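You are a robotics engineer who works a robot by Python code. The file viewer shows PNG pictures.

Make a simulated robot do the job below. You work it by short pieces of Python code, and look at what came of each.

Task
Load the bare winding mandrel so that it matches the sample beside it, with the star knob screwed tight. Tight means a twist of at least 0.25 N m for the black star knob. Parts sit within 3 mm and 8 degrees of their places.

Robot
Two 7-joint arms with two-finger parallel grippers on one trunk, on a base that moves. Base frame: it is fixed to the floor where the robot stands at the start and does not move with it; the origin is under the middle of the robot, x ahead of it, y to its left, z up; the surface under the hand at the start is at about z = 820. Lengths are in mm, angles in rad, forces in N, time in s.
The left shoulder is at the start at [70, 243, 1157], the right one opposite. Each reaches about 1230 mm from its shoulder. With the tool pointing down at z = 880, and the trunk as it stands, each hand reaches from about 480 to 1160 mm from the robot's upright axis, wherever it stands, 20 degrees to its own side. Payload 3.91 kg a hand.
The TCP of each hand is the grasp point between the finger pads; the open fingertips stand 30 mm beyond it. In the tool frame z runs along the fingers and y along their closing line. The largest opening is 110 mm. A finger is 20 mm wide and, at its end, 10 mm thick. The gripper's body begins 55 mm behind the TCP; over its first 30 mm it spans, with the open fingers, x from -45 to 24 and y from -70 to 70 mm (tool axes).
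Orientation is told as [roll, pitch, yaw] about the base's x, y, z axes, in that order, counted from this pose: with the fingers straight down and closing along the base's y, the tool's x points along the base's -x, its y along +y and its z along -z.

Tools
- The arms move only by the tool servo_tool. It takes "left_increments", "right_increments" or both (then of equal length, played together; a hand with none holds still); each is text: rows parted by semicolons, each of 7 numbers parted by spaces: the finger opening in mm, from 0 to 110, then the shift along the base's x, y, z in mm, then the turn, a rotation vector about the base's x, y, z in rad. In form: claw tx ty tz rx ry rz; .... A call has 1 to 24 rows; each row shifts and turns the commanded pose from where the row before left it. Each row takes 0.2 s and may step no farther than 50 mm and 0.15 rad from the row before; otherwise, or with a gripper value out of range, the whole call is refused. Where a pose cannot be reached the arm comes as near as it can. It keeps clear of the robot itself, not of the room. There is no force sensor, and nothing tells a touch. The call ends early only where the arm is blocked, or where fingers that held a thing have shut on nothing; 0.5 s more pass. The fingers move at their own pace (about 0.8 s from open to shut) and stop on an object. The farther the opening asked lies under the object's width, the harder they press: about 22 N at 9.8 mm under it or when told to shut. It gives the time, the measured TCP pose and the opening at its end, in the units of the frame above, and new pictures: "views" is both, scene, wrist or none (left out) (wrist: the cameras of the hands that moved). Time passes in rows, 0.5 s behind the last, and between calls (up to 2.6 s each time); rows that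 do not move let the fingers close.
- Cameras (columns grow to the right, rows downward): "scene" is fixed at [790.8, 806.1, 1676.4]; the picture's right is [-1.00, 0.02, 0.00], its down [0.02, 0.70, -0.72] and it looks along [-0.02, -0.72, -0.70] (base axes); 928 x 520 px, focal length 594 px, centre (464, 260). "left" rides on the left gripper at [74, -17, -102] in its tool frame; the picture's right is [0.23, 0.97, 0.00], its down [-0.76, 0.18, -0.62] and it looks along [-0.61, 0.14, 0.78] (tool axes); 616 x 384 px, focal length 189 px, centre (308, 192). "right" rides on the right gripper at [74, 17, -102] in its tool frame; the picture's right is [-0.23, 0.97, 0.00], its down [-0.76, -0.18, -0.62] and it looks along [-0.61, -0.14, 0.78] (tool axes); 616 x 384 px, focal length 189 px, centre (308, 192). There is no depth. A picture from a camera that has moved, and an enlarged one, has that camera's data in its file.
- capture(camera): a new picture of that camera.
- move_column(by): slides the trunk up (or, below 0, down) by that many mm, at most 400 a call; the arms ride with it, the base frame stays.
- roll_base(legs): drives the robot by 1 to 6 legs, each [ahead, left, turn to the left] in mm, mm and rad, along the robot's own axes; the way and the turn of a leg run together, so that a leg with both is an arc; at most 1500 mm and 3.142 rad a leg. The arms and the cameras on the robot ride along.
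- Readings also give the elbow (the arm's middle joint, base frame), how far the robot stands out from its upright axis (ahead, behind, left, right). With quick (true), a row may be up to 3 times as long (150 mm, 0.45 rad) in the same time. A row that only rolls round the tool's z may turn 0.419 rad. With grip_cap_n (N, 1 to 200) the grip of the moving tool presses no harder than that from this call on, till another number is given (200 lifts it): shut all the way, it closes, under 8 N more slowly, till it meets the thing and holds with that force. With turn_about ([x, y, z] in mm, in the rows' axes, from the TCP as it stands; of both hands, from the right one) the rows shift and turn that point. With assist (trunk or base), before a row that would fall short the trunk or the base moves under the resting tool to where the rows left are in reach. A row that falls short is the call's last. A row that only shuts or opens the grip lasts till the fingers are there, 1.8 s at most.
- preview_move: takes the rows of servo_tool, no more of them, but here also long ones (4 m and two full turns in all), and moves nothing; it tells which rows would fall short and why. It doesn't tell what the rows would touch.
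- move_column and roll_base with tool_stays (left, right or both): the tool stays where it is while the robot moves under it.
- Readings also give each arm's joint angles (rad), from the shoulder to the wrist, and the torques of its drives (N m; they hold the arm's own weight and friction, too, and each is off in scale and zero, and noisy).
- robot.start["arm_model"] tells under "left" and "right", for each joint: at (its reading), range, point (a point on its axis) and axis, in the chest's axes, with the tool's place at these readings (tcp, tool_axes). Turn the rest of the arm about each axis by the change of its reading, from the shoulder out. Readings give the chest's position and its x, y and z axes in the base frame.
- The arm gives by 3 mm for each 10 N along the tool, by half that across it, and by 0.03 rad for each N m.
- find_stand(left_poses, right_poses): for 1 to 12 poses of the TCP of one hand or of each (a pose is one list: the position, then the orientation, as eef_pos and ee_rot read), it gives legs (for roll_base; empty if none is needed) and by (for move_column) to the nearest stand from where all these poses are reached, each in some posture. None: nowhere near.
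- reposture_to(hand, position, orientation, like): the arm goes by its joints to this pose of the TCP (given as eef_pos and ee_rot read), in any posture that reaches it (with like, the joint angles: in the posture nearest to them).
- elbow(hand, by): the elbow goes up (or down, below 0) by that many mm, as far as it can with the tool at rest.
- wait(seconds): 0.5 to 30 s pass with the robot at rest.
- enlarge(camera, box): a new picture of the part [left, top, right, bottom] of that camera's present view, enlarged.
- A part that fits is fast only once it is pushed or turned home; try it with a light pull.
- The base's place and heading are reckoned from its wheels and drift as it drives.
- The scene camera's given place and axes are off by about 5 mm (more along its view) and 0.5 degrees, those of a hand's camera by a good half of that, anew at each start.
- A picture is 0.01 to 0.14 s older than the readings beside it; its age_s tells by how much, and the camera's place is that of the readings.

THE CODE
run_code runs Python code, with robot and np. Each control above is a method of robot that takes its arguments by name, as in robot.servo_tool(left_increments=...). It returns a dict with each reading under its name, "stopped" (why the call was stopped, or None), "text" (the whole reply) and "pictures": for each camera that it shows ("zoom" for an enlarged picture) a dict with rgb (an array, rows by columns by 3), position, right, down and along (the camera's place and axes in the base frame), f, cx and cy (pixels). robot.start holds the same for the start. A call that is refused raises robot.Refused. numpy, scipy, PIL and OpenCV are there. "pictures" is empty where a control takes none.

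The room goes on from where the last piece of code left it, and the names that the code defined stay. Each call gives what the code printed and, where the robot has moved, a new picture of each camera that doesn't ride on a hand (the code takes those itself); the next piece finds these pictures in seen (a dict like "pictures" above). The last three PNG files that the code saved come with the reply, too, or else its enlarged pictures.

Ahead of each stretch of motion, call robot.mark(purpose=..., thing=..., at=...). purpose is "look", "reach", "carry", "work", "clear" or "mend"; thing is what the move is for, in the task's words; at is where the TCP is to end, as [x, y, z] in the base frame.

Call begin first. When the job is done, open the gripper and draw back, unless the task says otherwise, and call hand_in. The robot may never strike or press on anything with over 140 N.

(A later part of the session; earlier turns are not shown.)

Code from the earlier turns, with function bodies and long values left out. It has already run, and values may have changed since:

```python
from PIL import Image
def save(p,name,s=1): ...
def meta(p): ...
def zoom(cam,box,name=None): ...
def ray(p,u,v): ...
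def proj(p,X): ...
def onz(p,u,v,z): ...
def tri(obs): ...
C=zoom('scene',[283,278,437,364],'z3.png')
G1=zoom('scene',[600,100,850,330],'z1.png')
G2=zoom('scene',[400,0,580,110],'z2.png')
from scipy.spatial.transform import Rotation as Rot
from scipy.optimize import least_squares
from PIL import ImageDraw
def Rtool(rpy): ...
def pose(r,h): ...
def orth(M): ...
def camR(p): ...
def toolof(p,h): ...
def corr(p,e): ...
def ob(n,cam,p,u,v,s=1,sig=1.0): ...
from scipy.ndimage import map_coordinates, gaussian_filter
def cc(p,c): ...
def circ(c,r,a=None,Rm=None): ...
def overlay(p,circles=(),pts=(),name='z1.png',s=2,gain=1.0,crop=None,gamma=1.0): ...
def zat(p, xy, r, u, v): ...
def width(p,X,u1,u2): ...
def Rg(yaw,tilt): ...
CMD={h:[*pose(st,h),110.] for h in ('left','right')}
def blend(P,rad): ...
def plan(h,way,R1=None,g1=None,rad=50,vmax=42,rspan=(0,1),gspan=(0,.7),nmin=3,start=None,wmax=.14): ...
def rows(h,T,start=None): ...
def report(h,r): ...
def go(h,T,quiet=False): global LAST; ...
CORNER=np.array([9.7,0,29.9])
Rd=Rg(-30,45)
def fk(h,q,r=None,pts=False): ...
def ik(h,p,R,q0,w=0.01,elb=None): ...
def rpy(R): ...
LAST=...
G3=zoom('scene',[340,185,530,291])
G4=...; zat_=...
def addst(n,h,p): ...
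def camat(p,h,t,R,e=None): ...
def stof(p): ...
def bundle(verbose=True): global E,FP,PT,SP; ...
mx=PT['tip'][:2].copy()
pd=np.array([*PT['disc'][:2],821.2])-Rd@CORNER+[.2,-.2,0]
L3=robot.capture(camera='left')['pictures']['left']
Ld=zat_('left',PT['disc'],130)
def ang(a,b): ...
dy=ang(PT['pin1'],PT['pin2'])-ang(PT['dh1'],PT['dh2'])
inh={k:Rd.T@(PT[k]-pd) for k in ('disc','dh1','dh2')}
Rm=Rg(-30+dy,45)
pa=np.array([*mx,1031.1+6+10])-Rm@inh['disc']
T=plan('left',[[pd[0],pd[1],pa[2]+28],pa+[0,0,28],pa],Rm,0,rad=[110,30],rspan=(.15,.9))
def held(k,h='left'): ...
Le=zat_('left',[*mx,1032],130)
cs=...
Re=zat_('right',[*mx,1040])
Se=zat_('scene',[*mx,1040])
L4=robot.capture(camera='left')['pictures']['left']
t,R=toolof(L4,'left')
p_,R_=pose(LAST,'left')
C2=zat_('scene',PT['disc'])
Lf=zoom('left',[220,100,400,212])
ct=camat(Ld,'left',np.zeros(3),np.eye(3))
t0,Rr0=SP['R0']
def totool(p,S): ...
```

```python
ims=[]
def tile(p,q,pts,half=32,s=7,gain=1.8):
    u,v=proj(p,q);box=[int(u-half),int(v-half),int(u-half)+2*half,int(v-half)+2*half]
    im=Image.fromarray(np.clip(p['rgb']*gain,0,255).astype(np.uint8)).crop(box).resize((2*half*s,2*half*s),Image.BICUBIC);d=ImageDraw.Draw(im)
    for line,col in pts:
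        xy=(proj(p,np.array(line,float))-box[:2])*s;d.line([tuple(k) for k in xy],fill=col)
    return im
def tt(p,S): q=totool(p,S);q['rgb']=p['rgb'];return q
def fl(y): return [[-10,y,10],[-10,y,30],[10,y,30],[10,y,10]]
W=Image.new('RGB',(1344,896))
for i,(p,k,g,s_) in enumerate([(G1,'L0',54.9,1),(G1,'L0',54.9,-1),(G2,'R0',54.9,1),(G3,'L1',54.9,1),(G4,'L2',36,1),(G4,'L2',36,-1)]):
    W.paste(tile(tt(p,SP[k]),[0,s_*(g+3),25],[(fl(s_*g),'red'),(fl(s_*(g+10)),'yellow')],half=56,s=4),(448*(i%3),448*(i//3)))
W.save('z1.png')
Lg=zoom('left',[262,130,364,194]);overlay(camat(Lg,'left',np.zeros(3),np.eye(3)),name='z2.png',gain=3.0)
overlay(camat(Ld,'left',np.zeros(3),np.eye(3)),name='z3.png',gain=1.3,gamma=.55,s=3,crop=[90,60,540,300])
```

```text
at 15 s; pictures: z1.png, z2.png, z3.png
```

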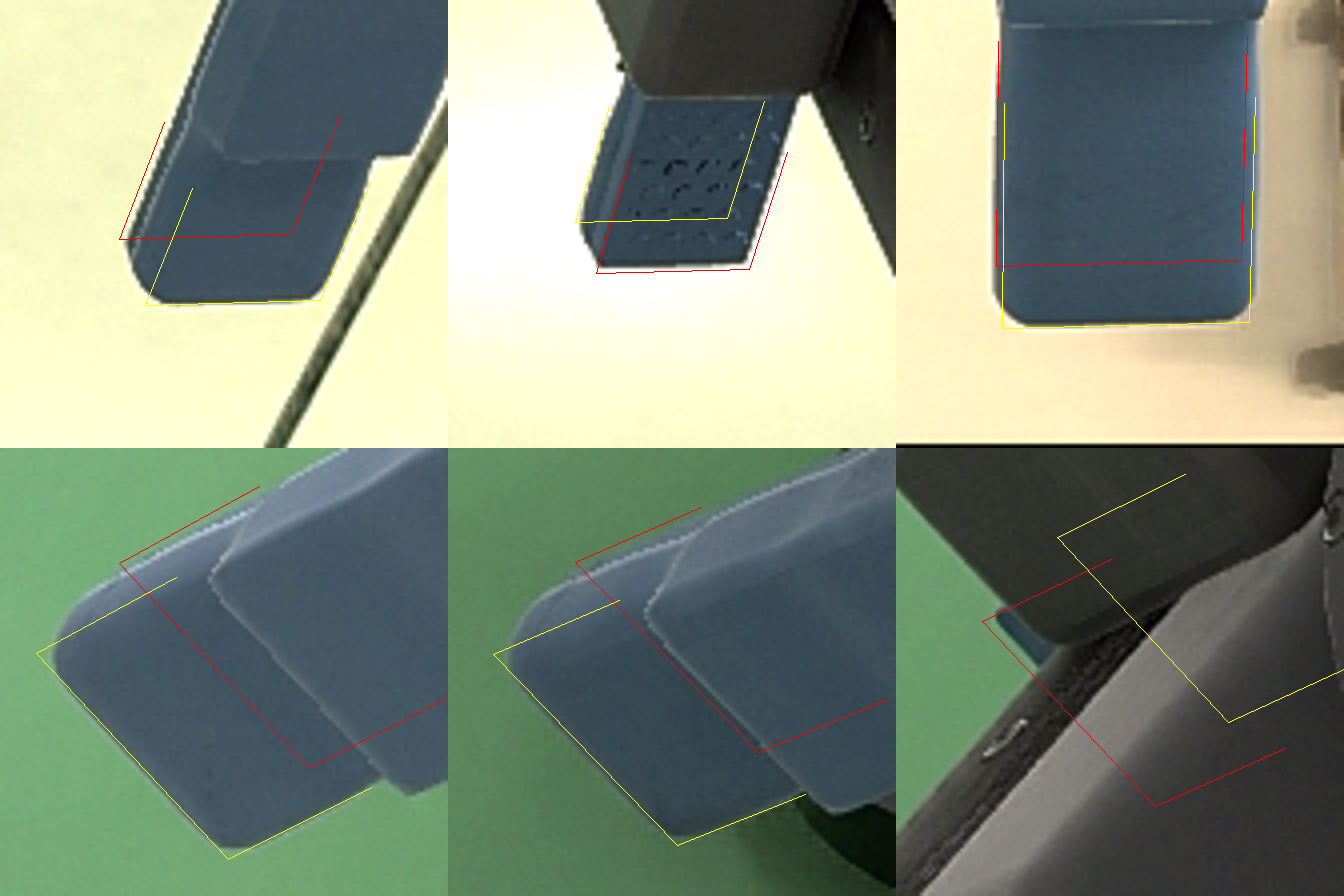

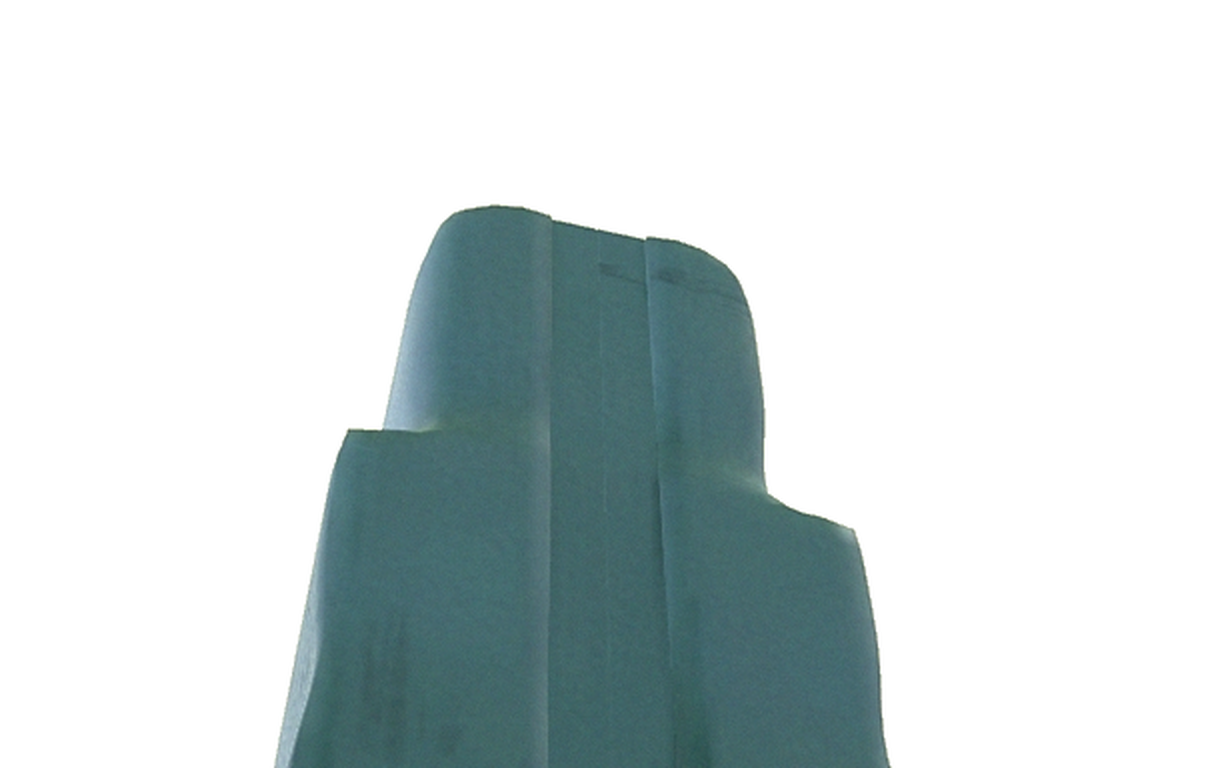

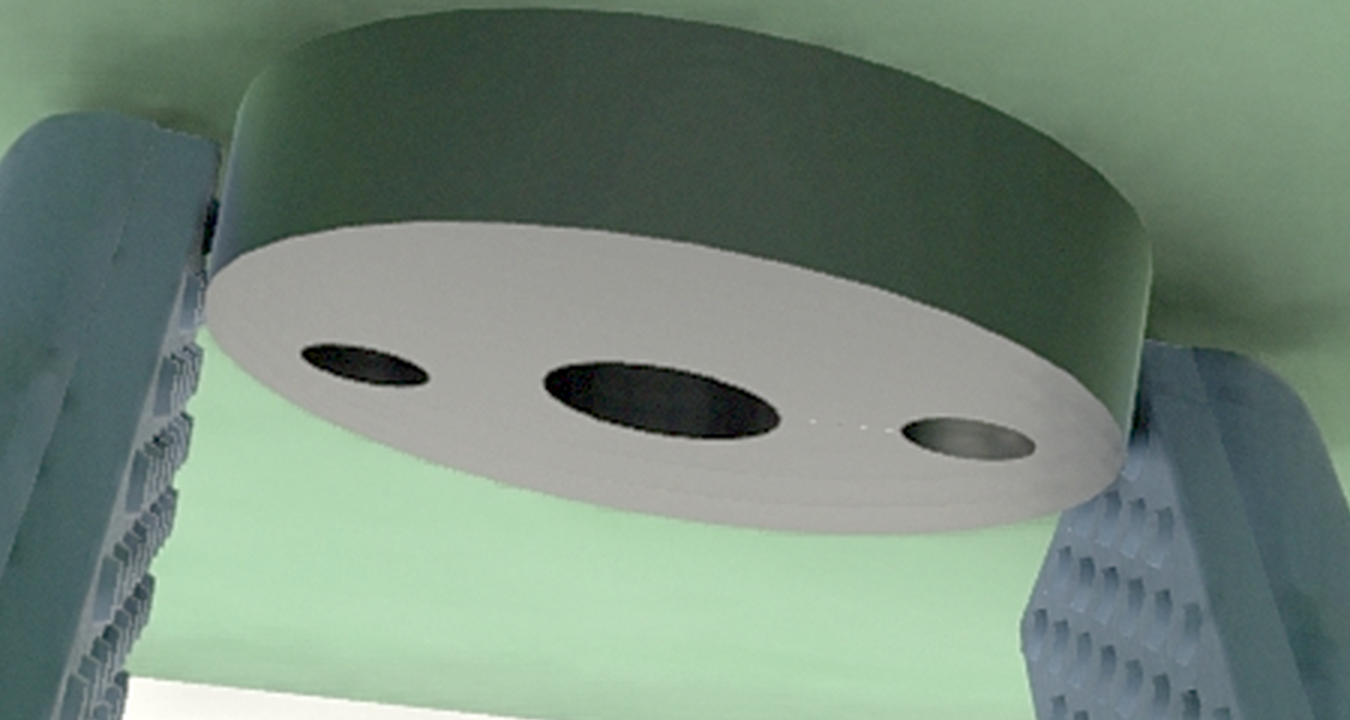

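```python
def efit(p,curves,x0,sig,ranges=(12,6,3,2),verbose=True,thr=.012):
    img=np.log(np.asarray(p['rgb'],float)+12);img=gaussian_filter(img,(.7,.7,0));x=np.array(x0,float);x0=x.copy()
    for rg in ranges:
        U=[];N=[]
        for c in curves(x):
            u=proj(p,c);t=np.gradient(u,axis=0);t/=np.linalg.norm(t,axis=1)[:,None];U.append(u);N.append(np.c_[-t[:,1],t[:,0]])
        U=np.vstack(U);N=np.vstack(N);s=np.arange(-rg-1,rg+1.01,.125)
        Q=U[:,None]+s[None,:,None]*N[:,None]
        V=np.stack([map_coordinates(img[...,k],[Q[...,1]-.5,Q[...,0]-.5],order=1,mode='nearest') for k in range(3)],-1)
        Vl=np.exp(V);G=np.linalg.norm(Vl[:,8:]-Vl[:,:-8],axis=-1)/Vl.mean((1,2))[:,None];sm=s[4:-4]
        k=np.argmax(G*np.exp(-.5*(sm/(rg*1.0))**2),1);g=G[np.arange(len(k)),k];Tg=U+sm[k][:,None]*N
        H,W=img.shape[:2];ok=(g>thr*5)&(U[:,0]>2)&(U[:,0]<W-2)&(U[:,1]>2)&(U[:,1]<H-2)
        f=lambda y:np.r_[(((proj(p,np.vstack(curves(y)))-Tg)*N).sum(1))[ok],(y-x0)/sig]
        so=least_squares(f,x,loss='cauchy',f_scale=max(.5,rg/4));x=so.x
    if verbose: print('fit',x,'n',ok.sum(),'/',len(ok),'med px %.2f'%np.median(abs(so.fun[:ok.sum()])))
    return x
AA=np.linspace(0,2*np.pi,72)
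def arc(c,r,cam,half=80,Rm=None,far=False):
    d=np.array(cam)-c
    if Rm is not None: d=Rm.T@d
    a0=np.arctan2(d[1],d[0])+(np.pi if far else 0);return circ(c,r,a0+np.radians(np.linspace(-half,half,40)),Rm)
def disc_curves(p):
    def f(x):
        c=x[:3];Rm_=Rot.from_rotvec(np.radians([x[4],x[5],0])).as_matrix()@Rot.from_euler('z',x[3],degrees=True).as_matrix()
        return [circ(c,24,AA,Rm_),circ(c,6.2,AA[::2],Rm_),circ(c+Rm_@[0,16,0],3.5,AA[::2],Rm_),circ(c-Rm_@[0,16,0],3.5,AA[::2],Rm_),arc(c-Rm_@[0,0,10],24,p['position'],75,Rm_)]
    return f
def drawc(p,cs,name,s=2,gain=1.6,crop=None):
    im=overlay(p,name=None,s=s,gain=gain);d=ImageDraw.Draw(im)
    for c in cs:
        for a,b in proj(p,c)*s: d.rectangle([a-1,b-1,a,b],fill=(255,0,0))
    if crop: im=im.crop([int(k*s) for k in crop])
    im.save(name)
Cc=cc(C,'scene');C2c=cc(C2,'scene')
xa=efit(Cc,disc_curves(Cc),[*PT['disc'],-13.6,0,0],[9,9,.001,20,.001,.001],(4,2,2))
h1=onz(C2c,340+742/4,150+281/4,830.1);h2=onz(C2c,340+433/4,150+521/4,830.1)
xd=efit(C2c,disc_curves(C2c),[*(h1+h2)/2,ang(h1,h2),0,0],[9,9,.001,20,.001,.001],(4,2,2))
TILT=38
def fwd(yaw): return np.array([np.cos(np.radians(yaw)),np.sin(np.radians(yaw)),0])
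Rd=Rg(xd[3],TILT);pd=np.array([*xd[:2],820.3])-Rd@CORNER-1.0*fwd(xd[3])
Rm=Rg(-3.38,TILT);pm=np.array([*mx,851])-Rm@CORNER
T=plan('left',[pd+[0,0,130],pd+[0,0,24]],Rd,70,rad=70,gspan=(0,.6),rspan=(0,.95))
pv=robot.preview_move(left_increments=rows('left',T+[[pd,Rd,72],[pd+[0,0,200],Rd,72],[pm+[0,0,220],Rm,72],[pm,Rm,72]]));print(pv['text'])
if 'short' not in pv['text']:
    robot.mark(purpose='mend',thing='black drive disc',at=pd.tolist())
    r=go('left',T)
    L5=robot.capture(camera='left')['pictures']['left'];t,R=toolof(L5,'left');print(t-CMD['left'][0],1000*Rot.from_matrix(R@Rd.T).as_rotvec())
    Lc=camat(zat_('left',xd[:3],120),'left',*CMD['left'][:2])
    x=efit(Lc,disc_curves(Lc),xd,[9,9,9,5,2,2],(20,10,5,2,2));print(x-xd)
    drawc(Lc,disc_curves(Lc)(x),'z1.png')
```

```text
fit [968.95  93.74 830.1  -13.74  -0.    -0.  ] n 220 / 220 med px 0.13
fit [963.73  88.32 830.1  -42.92   0.    -0.  ] n 220 / 220 med px 0.13
every row is in reach
t 17.0 stop None pos [956.4  96.5 873.4] err [ 1.29  0.17 -0.43] rot err mrad [-0.74 -3.1   0.26] gap 69.0
   q [1.677, 0.604, -1.97, 1.532, 1.497, -0.578, 0.258] tau [53.34, 0.61, 18.3, -3.15, 0.1, 0.62, 0.06] elbow [533.1, 521.7, 1191.6] chest [12.8, 1.1, 1155.7]
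[ 2.1  -0.78  1.77] [-0.22 -3.72 -1.43]
fit [962.72  88.4  829.9  -42.92  -0.01   0.21] n 220 / 220 med px 0.24
[-1.    0.08 -0.2  -0.   -0.01  0.21]
at 17 s; pictures: scene, z1.png
```

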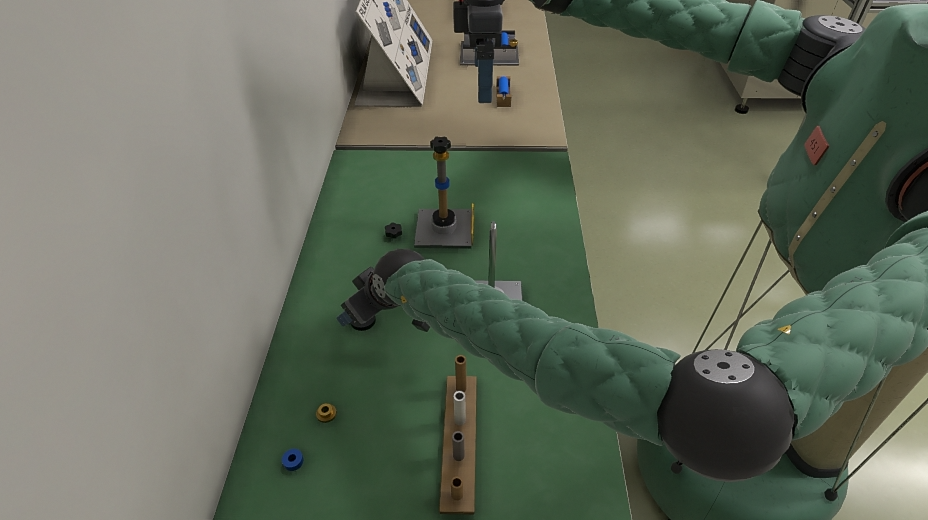

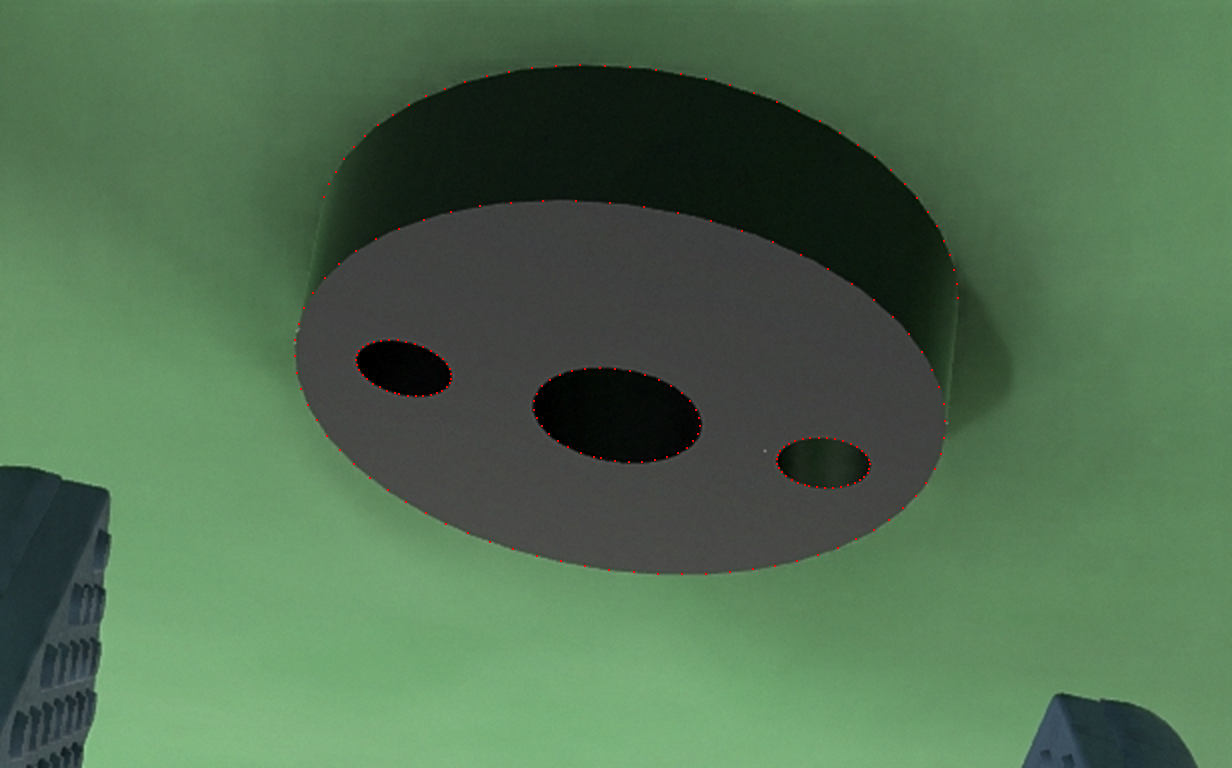

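```python
def anchor(h,dp,drot=(0,0,0)):
    CMD[h]=[CMD[h][0]+np.array(dp),Rot.from_rotvec(np.array(drot)/1000).as_matrix()@CMD[h][1],CMD[h][2]]
anchor('left',[0.9,-.08,.2],[0,-3,0])
T=plan('left',[pd],Rd,60,vmax=9,gspan=(0,1))+[[pd,Rd,0]]
r=go('left',T)
Lc=camat(zat_('left',xd[:3],130),'left',*CMD['left'][:2])
x1=efit(Lc,disc_curves(Lc),xd,[9,9,9,5,2,2],(20,10,5,2,2));print(x1-xd);drawc(Lc,disc_curves(Lc)(x1),'z1.png')
if not r['stopped'] and r['left_finger_gap']>44:
    robot.mark(purpose='carry',thing='black drive disc',at=pm.tolist())
    r=go('left',plan('left',[pd+[0,0,14]],vmax=5))
    Lc=camat(zat_('left',xd[:3]+[0,0,14],130),'left',*CMD['left'][:2])
    x2=efit(Lc,disc_curves(Lc),x1+[0,0,14,0,0,0],[9,9,9,5,5,5],(20,10,5,2,2));print(x2-x1);drawc(Lc,disc_curves(Lc)(x2),'z2.png')
```

```text
t 19.2 stop None pos [955.6  97.4 850.6] err [0.49 1.07 0.77] rot err mrad [-2.94  0.31 -0.82] gap 47.1
   q [1.644, 0.6, -1.967, 1.52, 1.48, -0.562, 0.257] tau [50.63, 0.53, 16.65, -2.66, 0.07, 0.48, 0.28] elbow [534.4, 518.6, 1178.7] chest [12.0, 0.1, 1156.4]
fit [964.47  87.53 830.07 -43.11   0.44  -0.44] n 219 / 220 med px 0.15
[ 0.74 -0.79 -0.03 -0.19  0.44 -0.44]
t 20.5 stop None pos [953.3  97.1 861.8] err [-1.81  0.77 -2.03] rot err mrad [-2.64  4.11 -0.66] gap 47.1
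   q [1.669, 0.602, -1.976, 1.531, 1.499, -0.569, 0.257] tau [54.79, 0.84, 18.83, -2.64, -0.03, 0.78, 0.17] elbow [535.3, 521.4, 1187.8] chest [14.0, -0.7, 1156.2]
fit [964.5   87.51 844.06 -43.12   0.43  -0.44] n 220 / 220 med px 0.14
[ 0.03 -0.02 13.99 -0.01 -0.02  0.  ]
at 20 s; pictures: scene, z1.png, z2.png
```

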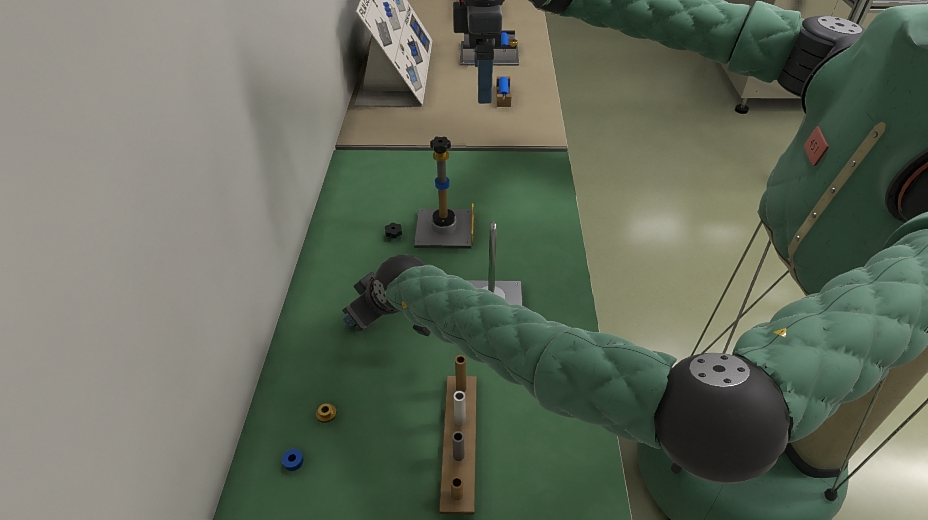

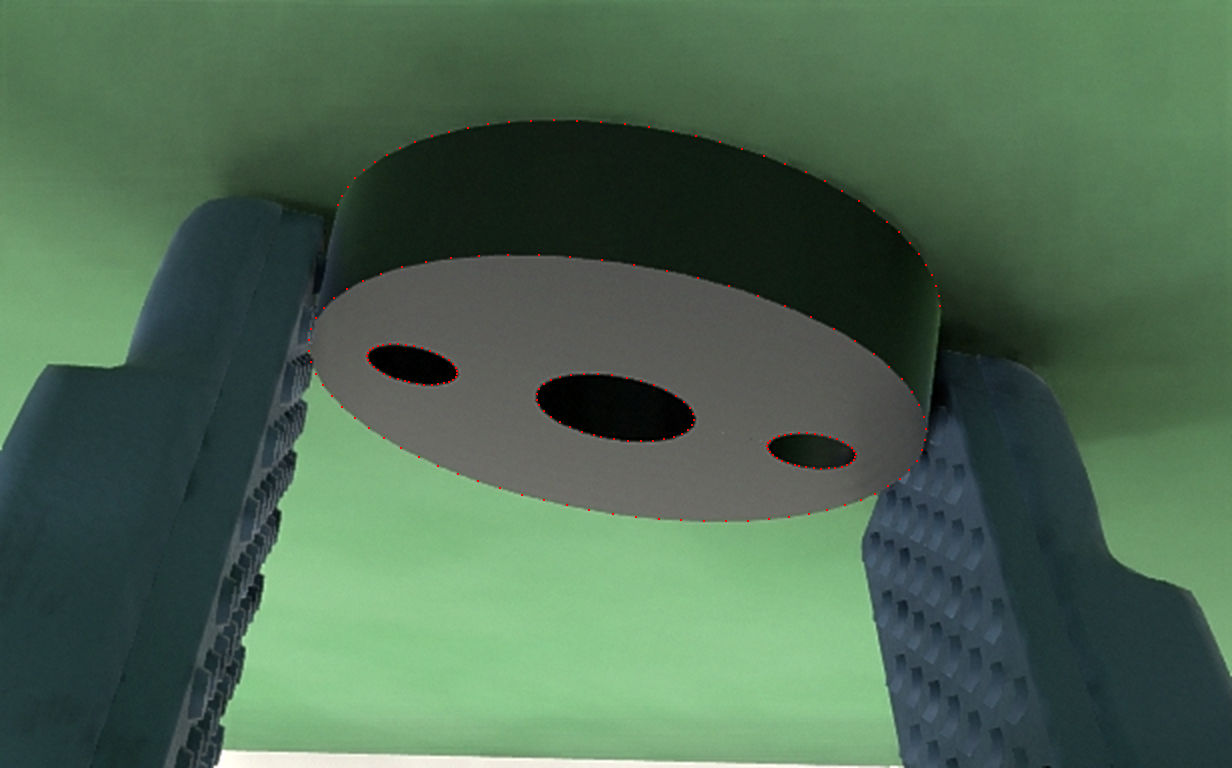

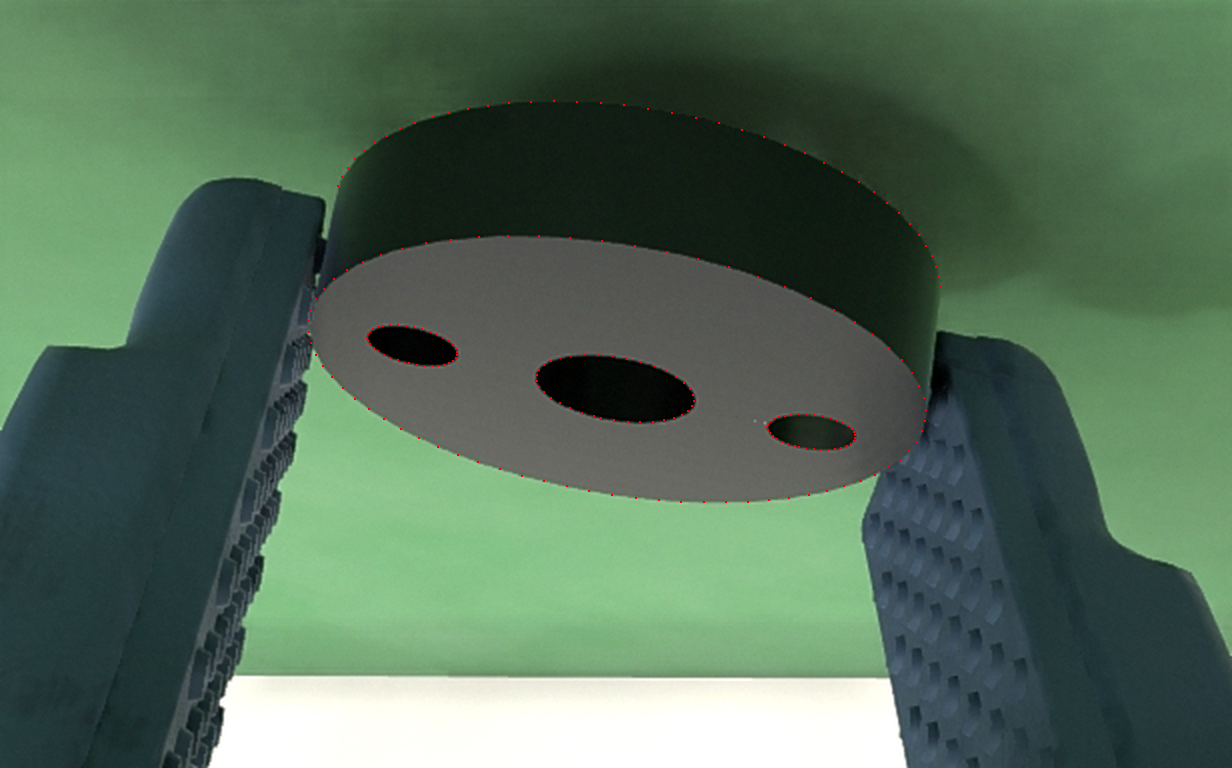

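```python
def partR(x): return Rot.from_rotvec(np.radians([x[4],x[5],0])).as_matrix()@Rot.from_euler('z',x[3],degrees=True).as_matrix()
def sethold(x,h='left'):
    global HP,HR
    HP=CMD[h][1].T@(x[:3]-CMD[h][0]);HR=CMD[h][1].T@partR(x)
def toolfor(c,yaw):
    R=Rot.from_euler('z',yaw,degrees=True).as_matrix()@HR.T;return np.array(c,float)-R@HP,R
sethold(x2)
pa,Rm=toolfor([*mx,1031.1+6+10],-3.38)
T=plan('left',[[pd[0],pd[1],pa[2]+25],pa+[0,0,25],pa],Rm,0,rad=[110,25],rspan=(.15,.92),vmax=32)
print(len(T));r=go('left',T)
def tip_curves(p,zlo=975):
    def f(x):
        c=x[:3];d=p['position']-c;d[2]=0;D=np.linalg.norm(d);d/=D;n=np.array([-d[1],d[0],0]);out=[]
        for r_,z0,z1 in ((4,-9.5,-2),(5.8,zlo-1031,-17)):
            if z1<=z0: continue
            for s in(-1,1): out.append(c+r_*(s*n*np.sqrt(1-(r_/D)**2)+d*r_/D)+np.outer(np.linspace(z0,z1,25),[0,0,1]))
        out.append(arc(c,2.9,p['position'],70,far=True));return out
    return f
if not r['stopped']:
    Le=camat(zat_('left',[*mx,1025],170),'left',*CMD['left'][:2])
    x3=efit(Le,disc_curves(Le),[*mx,1047.1,-3.38,0,0],[9,9,9,5,5,5],(10,5,2,2))
    drawc(Le,disc_curves(Le)(x3)+tip_curves(Le)(np.array([*mx,1031.1])),'z1.png',gain=1.3)
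    Se=cc(zat_('scene',[*mx,1040]),'scene');drawc(Se,disc_curves(Se)(x3),'z3.png',s=3,crop=[280,140,680,400])
    Re=camat(zat_('right',[*mx,1040]),'right',*SP['R0']);drawc(Re,disc_curves(Re)(x3)+[circ([*mx,850.5],26.6),circ(PT['s3'],1.5)],'z2.png')
```

```text
19
t 24.6 stop None pos [ 709.5   62.3 1063.3] err [-1.18 -1.48 -3.58] rot err mrad [-2.69  1.81 -1.95] gap 47.1
   q [2.073, 0.642, -1.993, 2.192, 1.133, -1.196, 1.618] tau [42.71, -2.74, 16.44, -5.81, -0.63, 0.2, 0.17] elbow [475.0, 537.8, 1361.1] chest [11.2, 0.6, 1156.7]
fit [ 723.48   62.8  1047.04   -3.41   -0.01    0.09] n 219 / 220 med px 0.13
at 25 s; pictures: scene, z1.png, z3.png, z2.png
```

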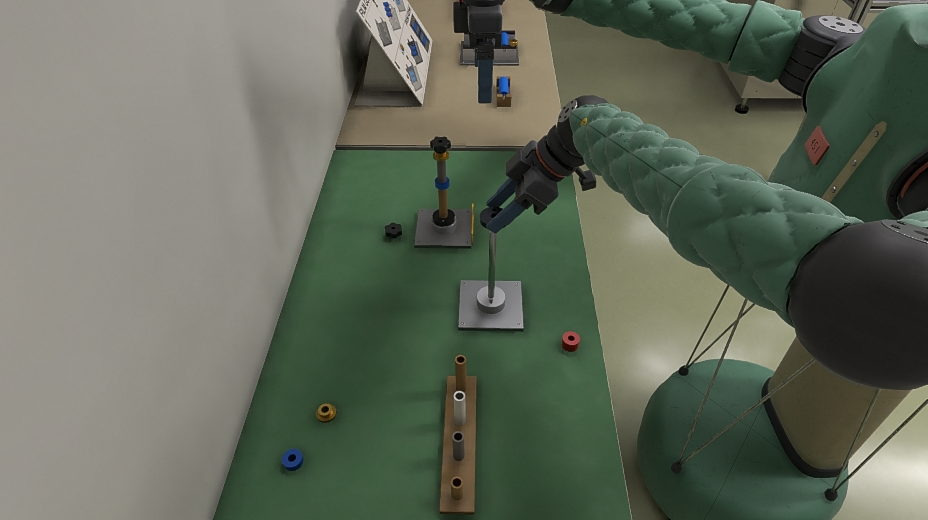

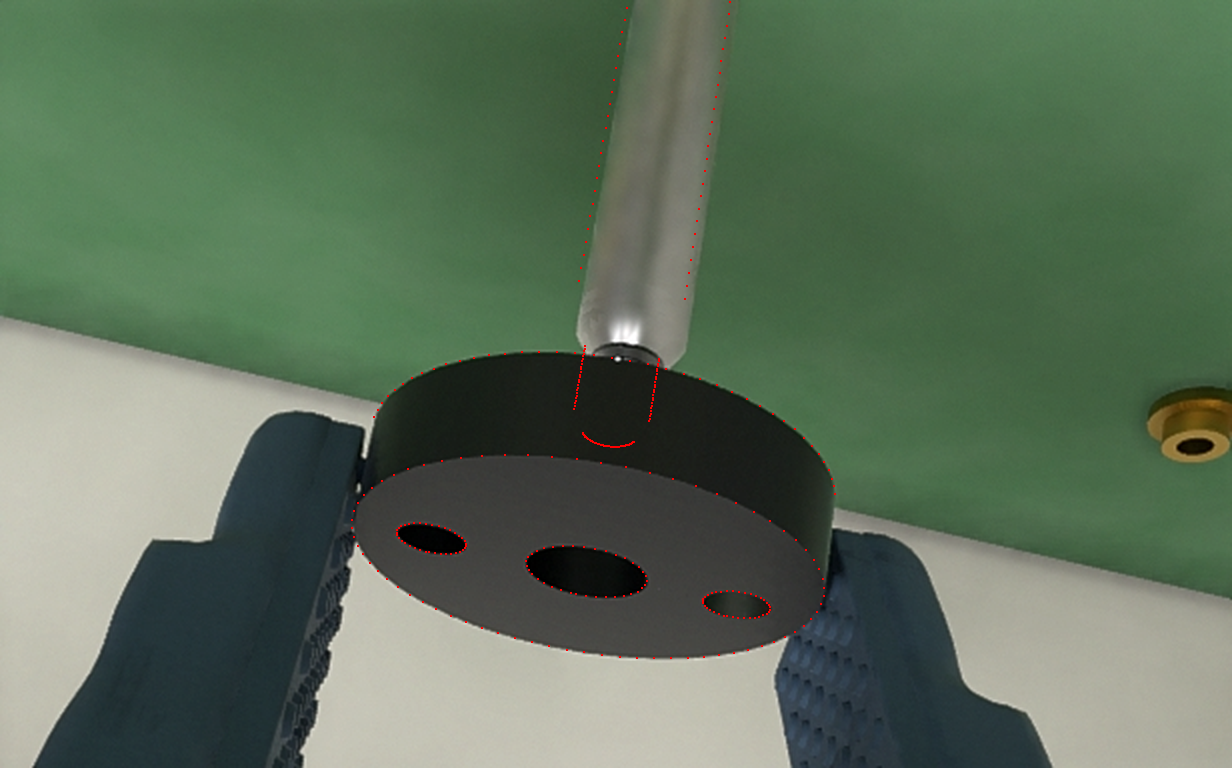

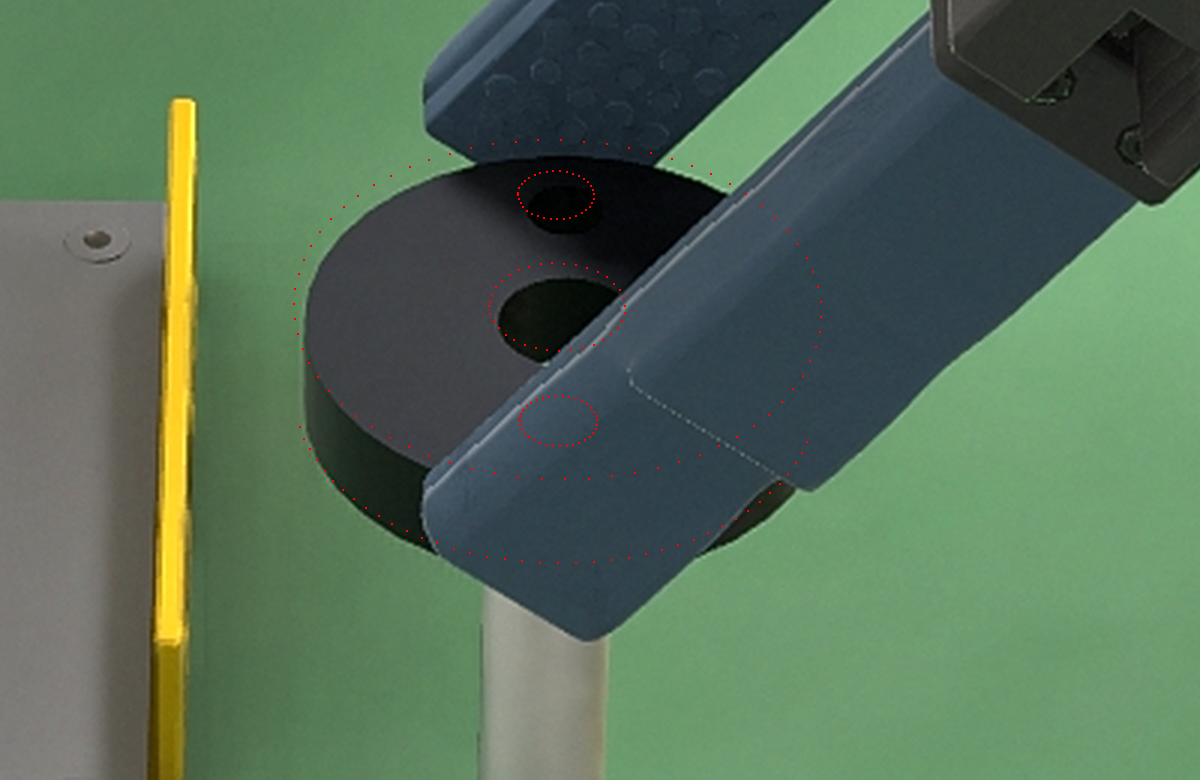

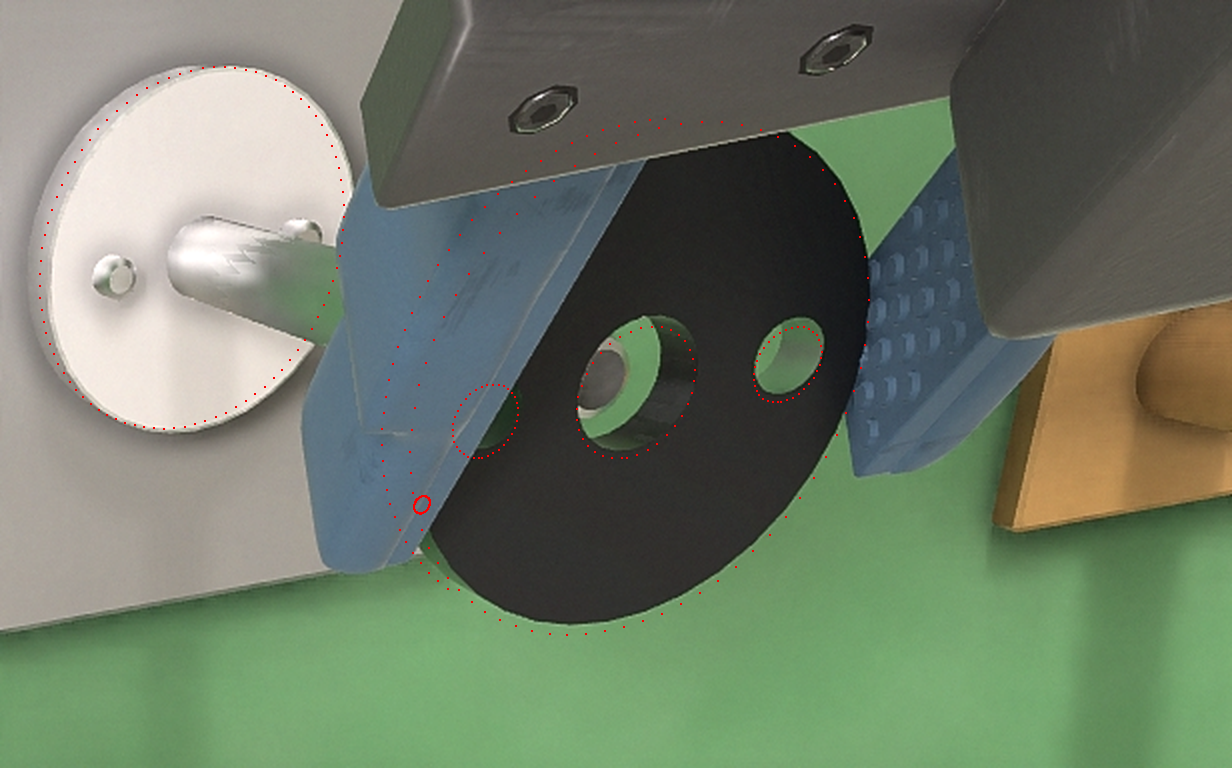

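```python
def shaft_curves(p,z0,z1,r_=5.8):
    def f(x):
        c=np.array([x[0],x[1],0]);d=p['position']-c;d[2]=0;D=np.linalg.norm(d);d/=D;n=np.array([-d[1],d[0],0])
        return [c+r_*(s*n*np.sqrt(1-(r_/D)**2)+d*r_/D)+np.outer(np.linspace(z0,z1,40),[0,0,1]) for s in(-1,1)]
    return f
xs=efit(Le,shaft_curves(Le,985,1014),mx,[.05,5],(5,3,2));dyy=mx[1]-xs[1]
f=lambda x:[circ(x,24,np.radians(np.linspace(-115,50,60))),circ(x,6.2,np.radians(np.linspace(-130,70,40)))]
xx=efit(Se,f,x3[:3]+[-.8,dyy,-2],[5,.01,5],(3,2,2));off=xx-x3[:3];print(off)
anchor('left',off)
def slide(h,xy,zs,R,g):
    return [[np.array([*xy,z]),R,g] for z in zs]
z0=CMD['left'][0][2];zend=toolfor([*mx,862.5+10],-3.38)[0][2]
steps=[1,3,4,4,4,4,5,7,11,15,18,18,18,18,16,12,8,4];steps=np.array(steps,float);steps[8:]*=(z0-zend-steps[:8].sum())/steps[8:].sum()
r=go('left',slide('left',pa[:2],z0-np.cumsum(steps),Rm,0))
Le=camat(zat_('left',[*mx,865],170),'left',*CMD['left'][:2])
f=lambda x:[disc_curves(Le)(x)[i] for i in (2,3,4)]+[arc(x[:3],24,Le['position'],140,partR(x))]
x4=efit(Le,f,[*mx,872.5,-3.38,0,0],[9,9,9,5,5,5],(10,5,2,2))
hub=[circ([*mx,850.2],27),circ(PT['pin1']-[0,0,8],2.5),circ(PT['pin2']-[0,0,8],2.5)]
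drawc(Le,f(x4)+hub+shaft_curves(Le,875,900)(mx),'z1.png',gain=1.3)
Se=cc(zat_('scene',[*mx,870]),'scene');drawc(Se,disc_curves(Se)(x4),'z2.png',s=3,crop=[280,140,680,400])
```

```text
fit [723.52  63.47] n 76 / 80 med px 0.36
fit [ 722.59   62.12 1044.67] n 100 / 100 med px 0.24
[-0.89 -0.68 -2.37]
t 28.5 stop None pos [709.3  63.9 892.7] err [-1.38  0.12  0.42] rot err mrad [-5.89  0.96 -4.41] gap 47.1
   q [1.843, 0.602, -2.11, 2.175, 0.801, -1.152, 1.784] tau [44.82, 1.28, 15.18, -2.31, -0.37, -0.72, 0.08] elbow [522.3, 521.7, 1260.4] chest [11.5, 0.1, 1156.4]
fit [723.52  62.8  872.44  -3.37   0.03   0.05] n 152 / 152 med px 0.12
at 29 s; pictures: scene, z1.png, z2.png
```

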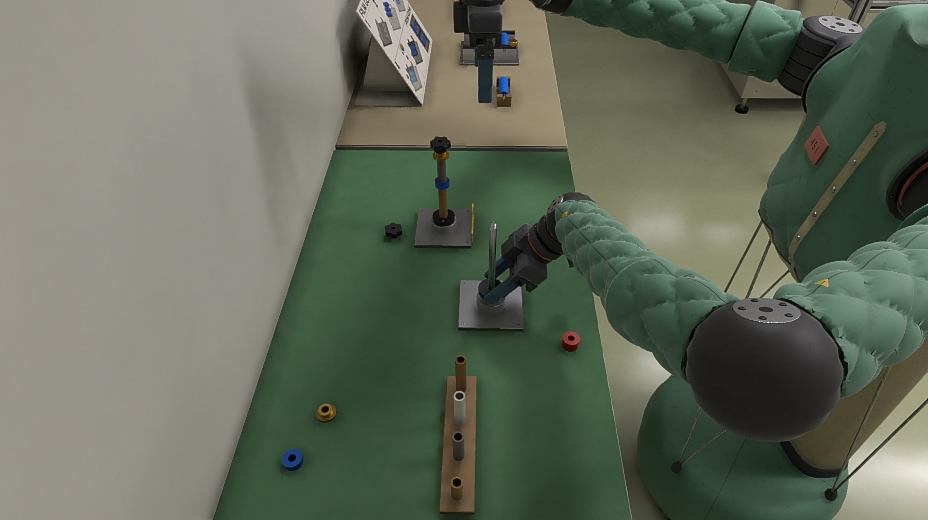

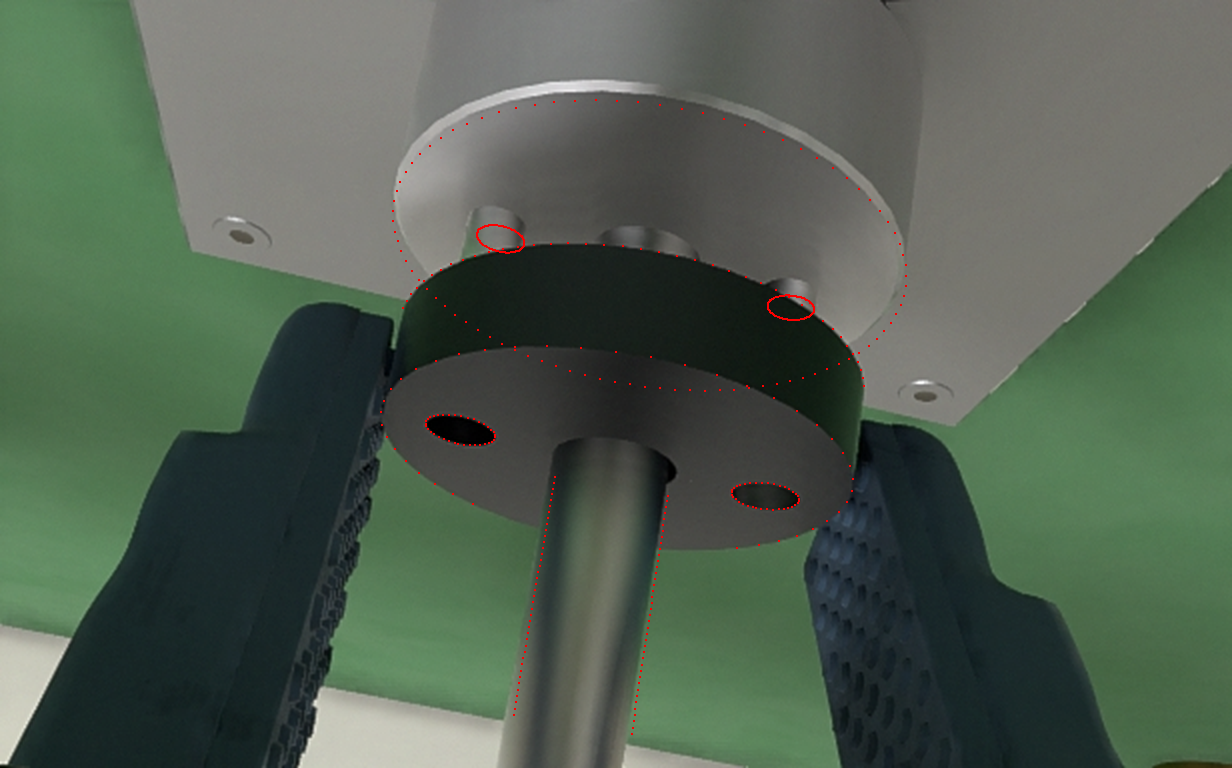

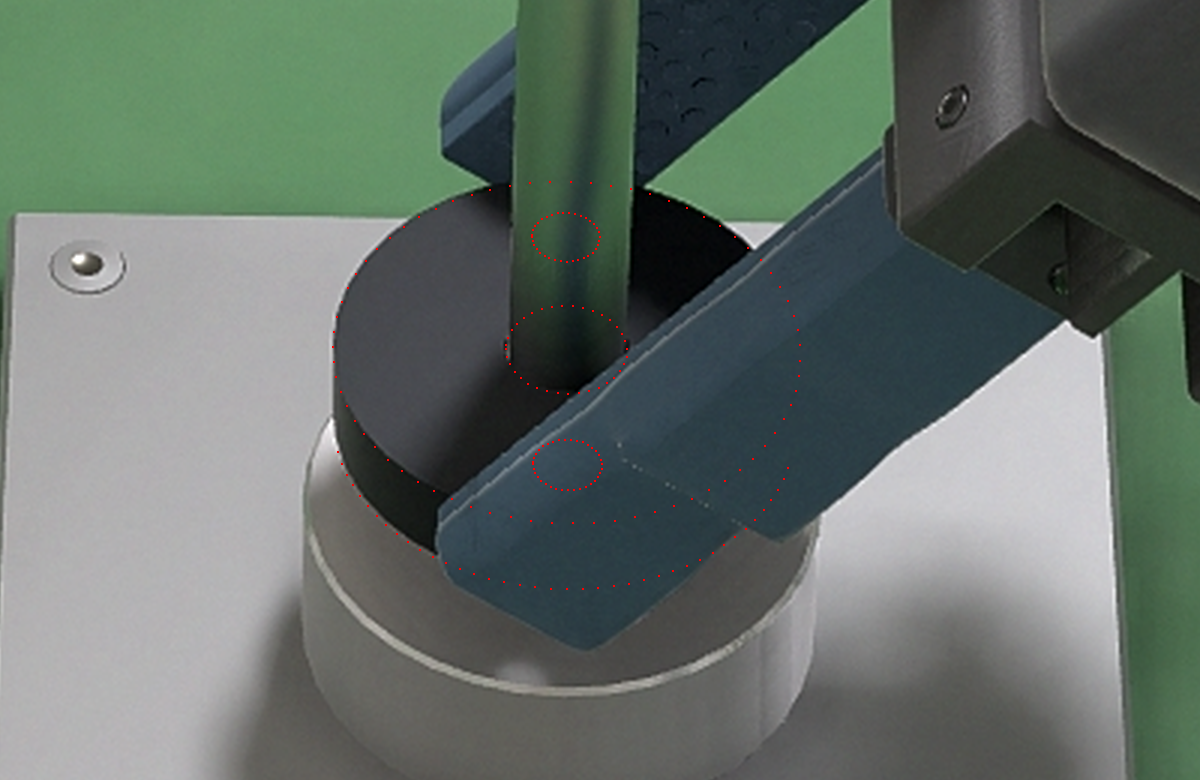

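```python
anchor('left',[0,.45,1.0])
ps,_=toolfor([*mx,860.3],-3.38)
r=go('left',plan('left',[ps],vmax=3.5))
Le=camat(zat_('left',[*mx,858],150),'left',*CMD['left'][:2])
x5=efit(Le,f,[*mx,860.3,-3.38,0,0],[9,9,9,5,5,5],(10,5,2,2))
drawc(Le,f(x5)+hub[:1],'z1.png',gain=1.3)
Se=cc(zat_('scene',[*mx,860]),'scene');drawc(Se,disc_curves(Se)(x5),'z2.png',s=3,crop=[280,140,680,400])
```

```text
t 30.3 stop None pos [711.2  64.2 880. ] err [ 0.52  0.42 -0.08] rot err mrad [-2.74  0.81 -1.95] gap 47.1
   q [1.827, 0.592, -2.122, 2.164, 0.778, -1.15, 1.801] tau [44.73, -0.11, 15.64, -1.17, -0.47, -0.01, 0.19] elbow [525.4, 521.3, 1254.1] chest [12.4, 0.4, 1156.8]
fit [723.48  62.81 860.23  -3.34  -0.01   0.07] n 148 / 152 med px 0.13
at 30 s; pictures: scene, z1.png, z2.png
```

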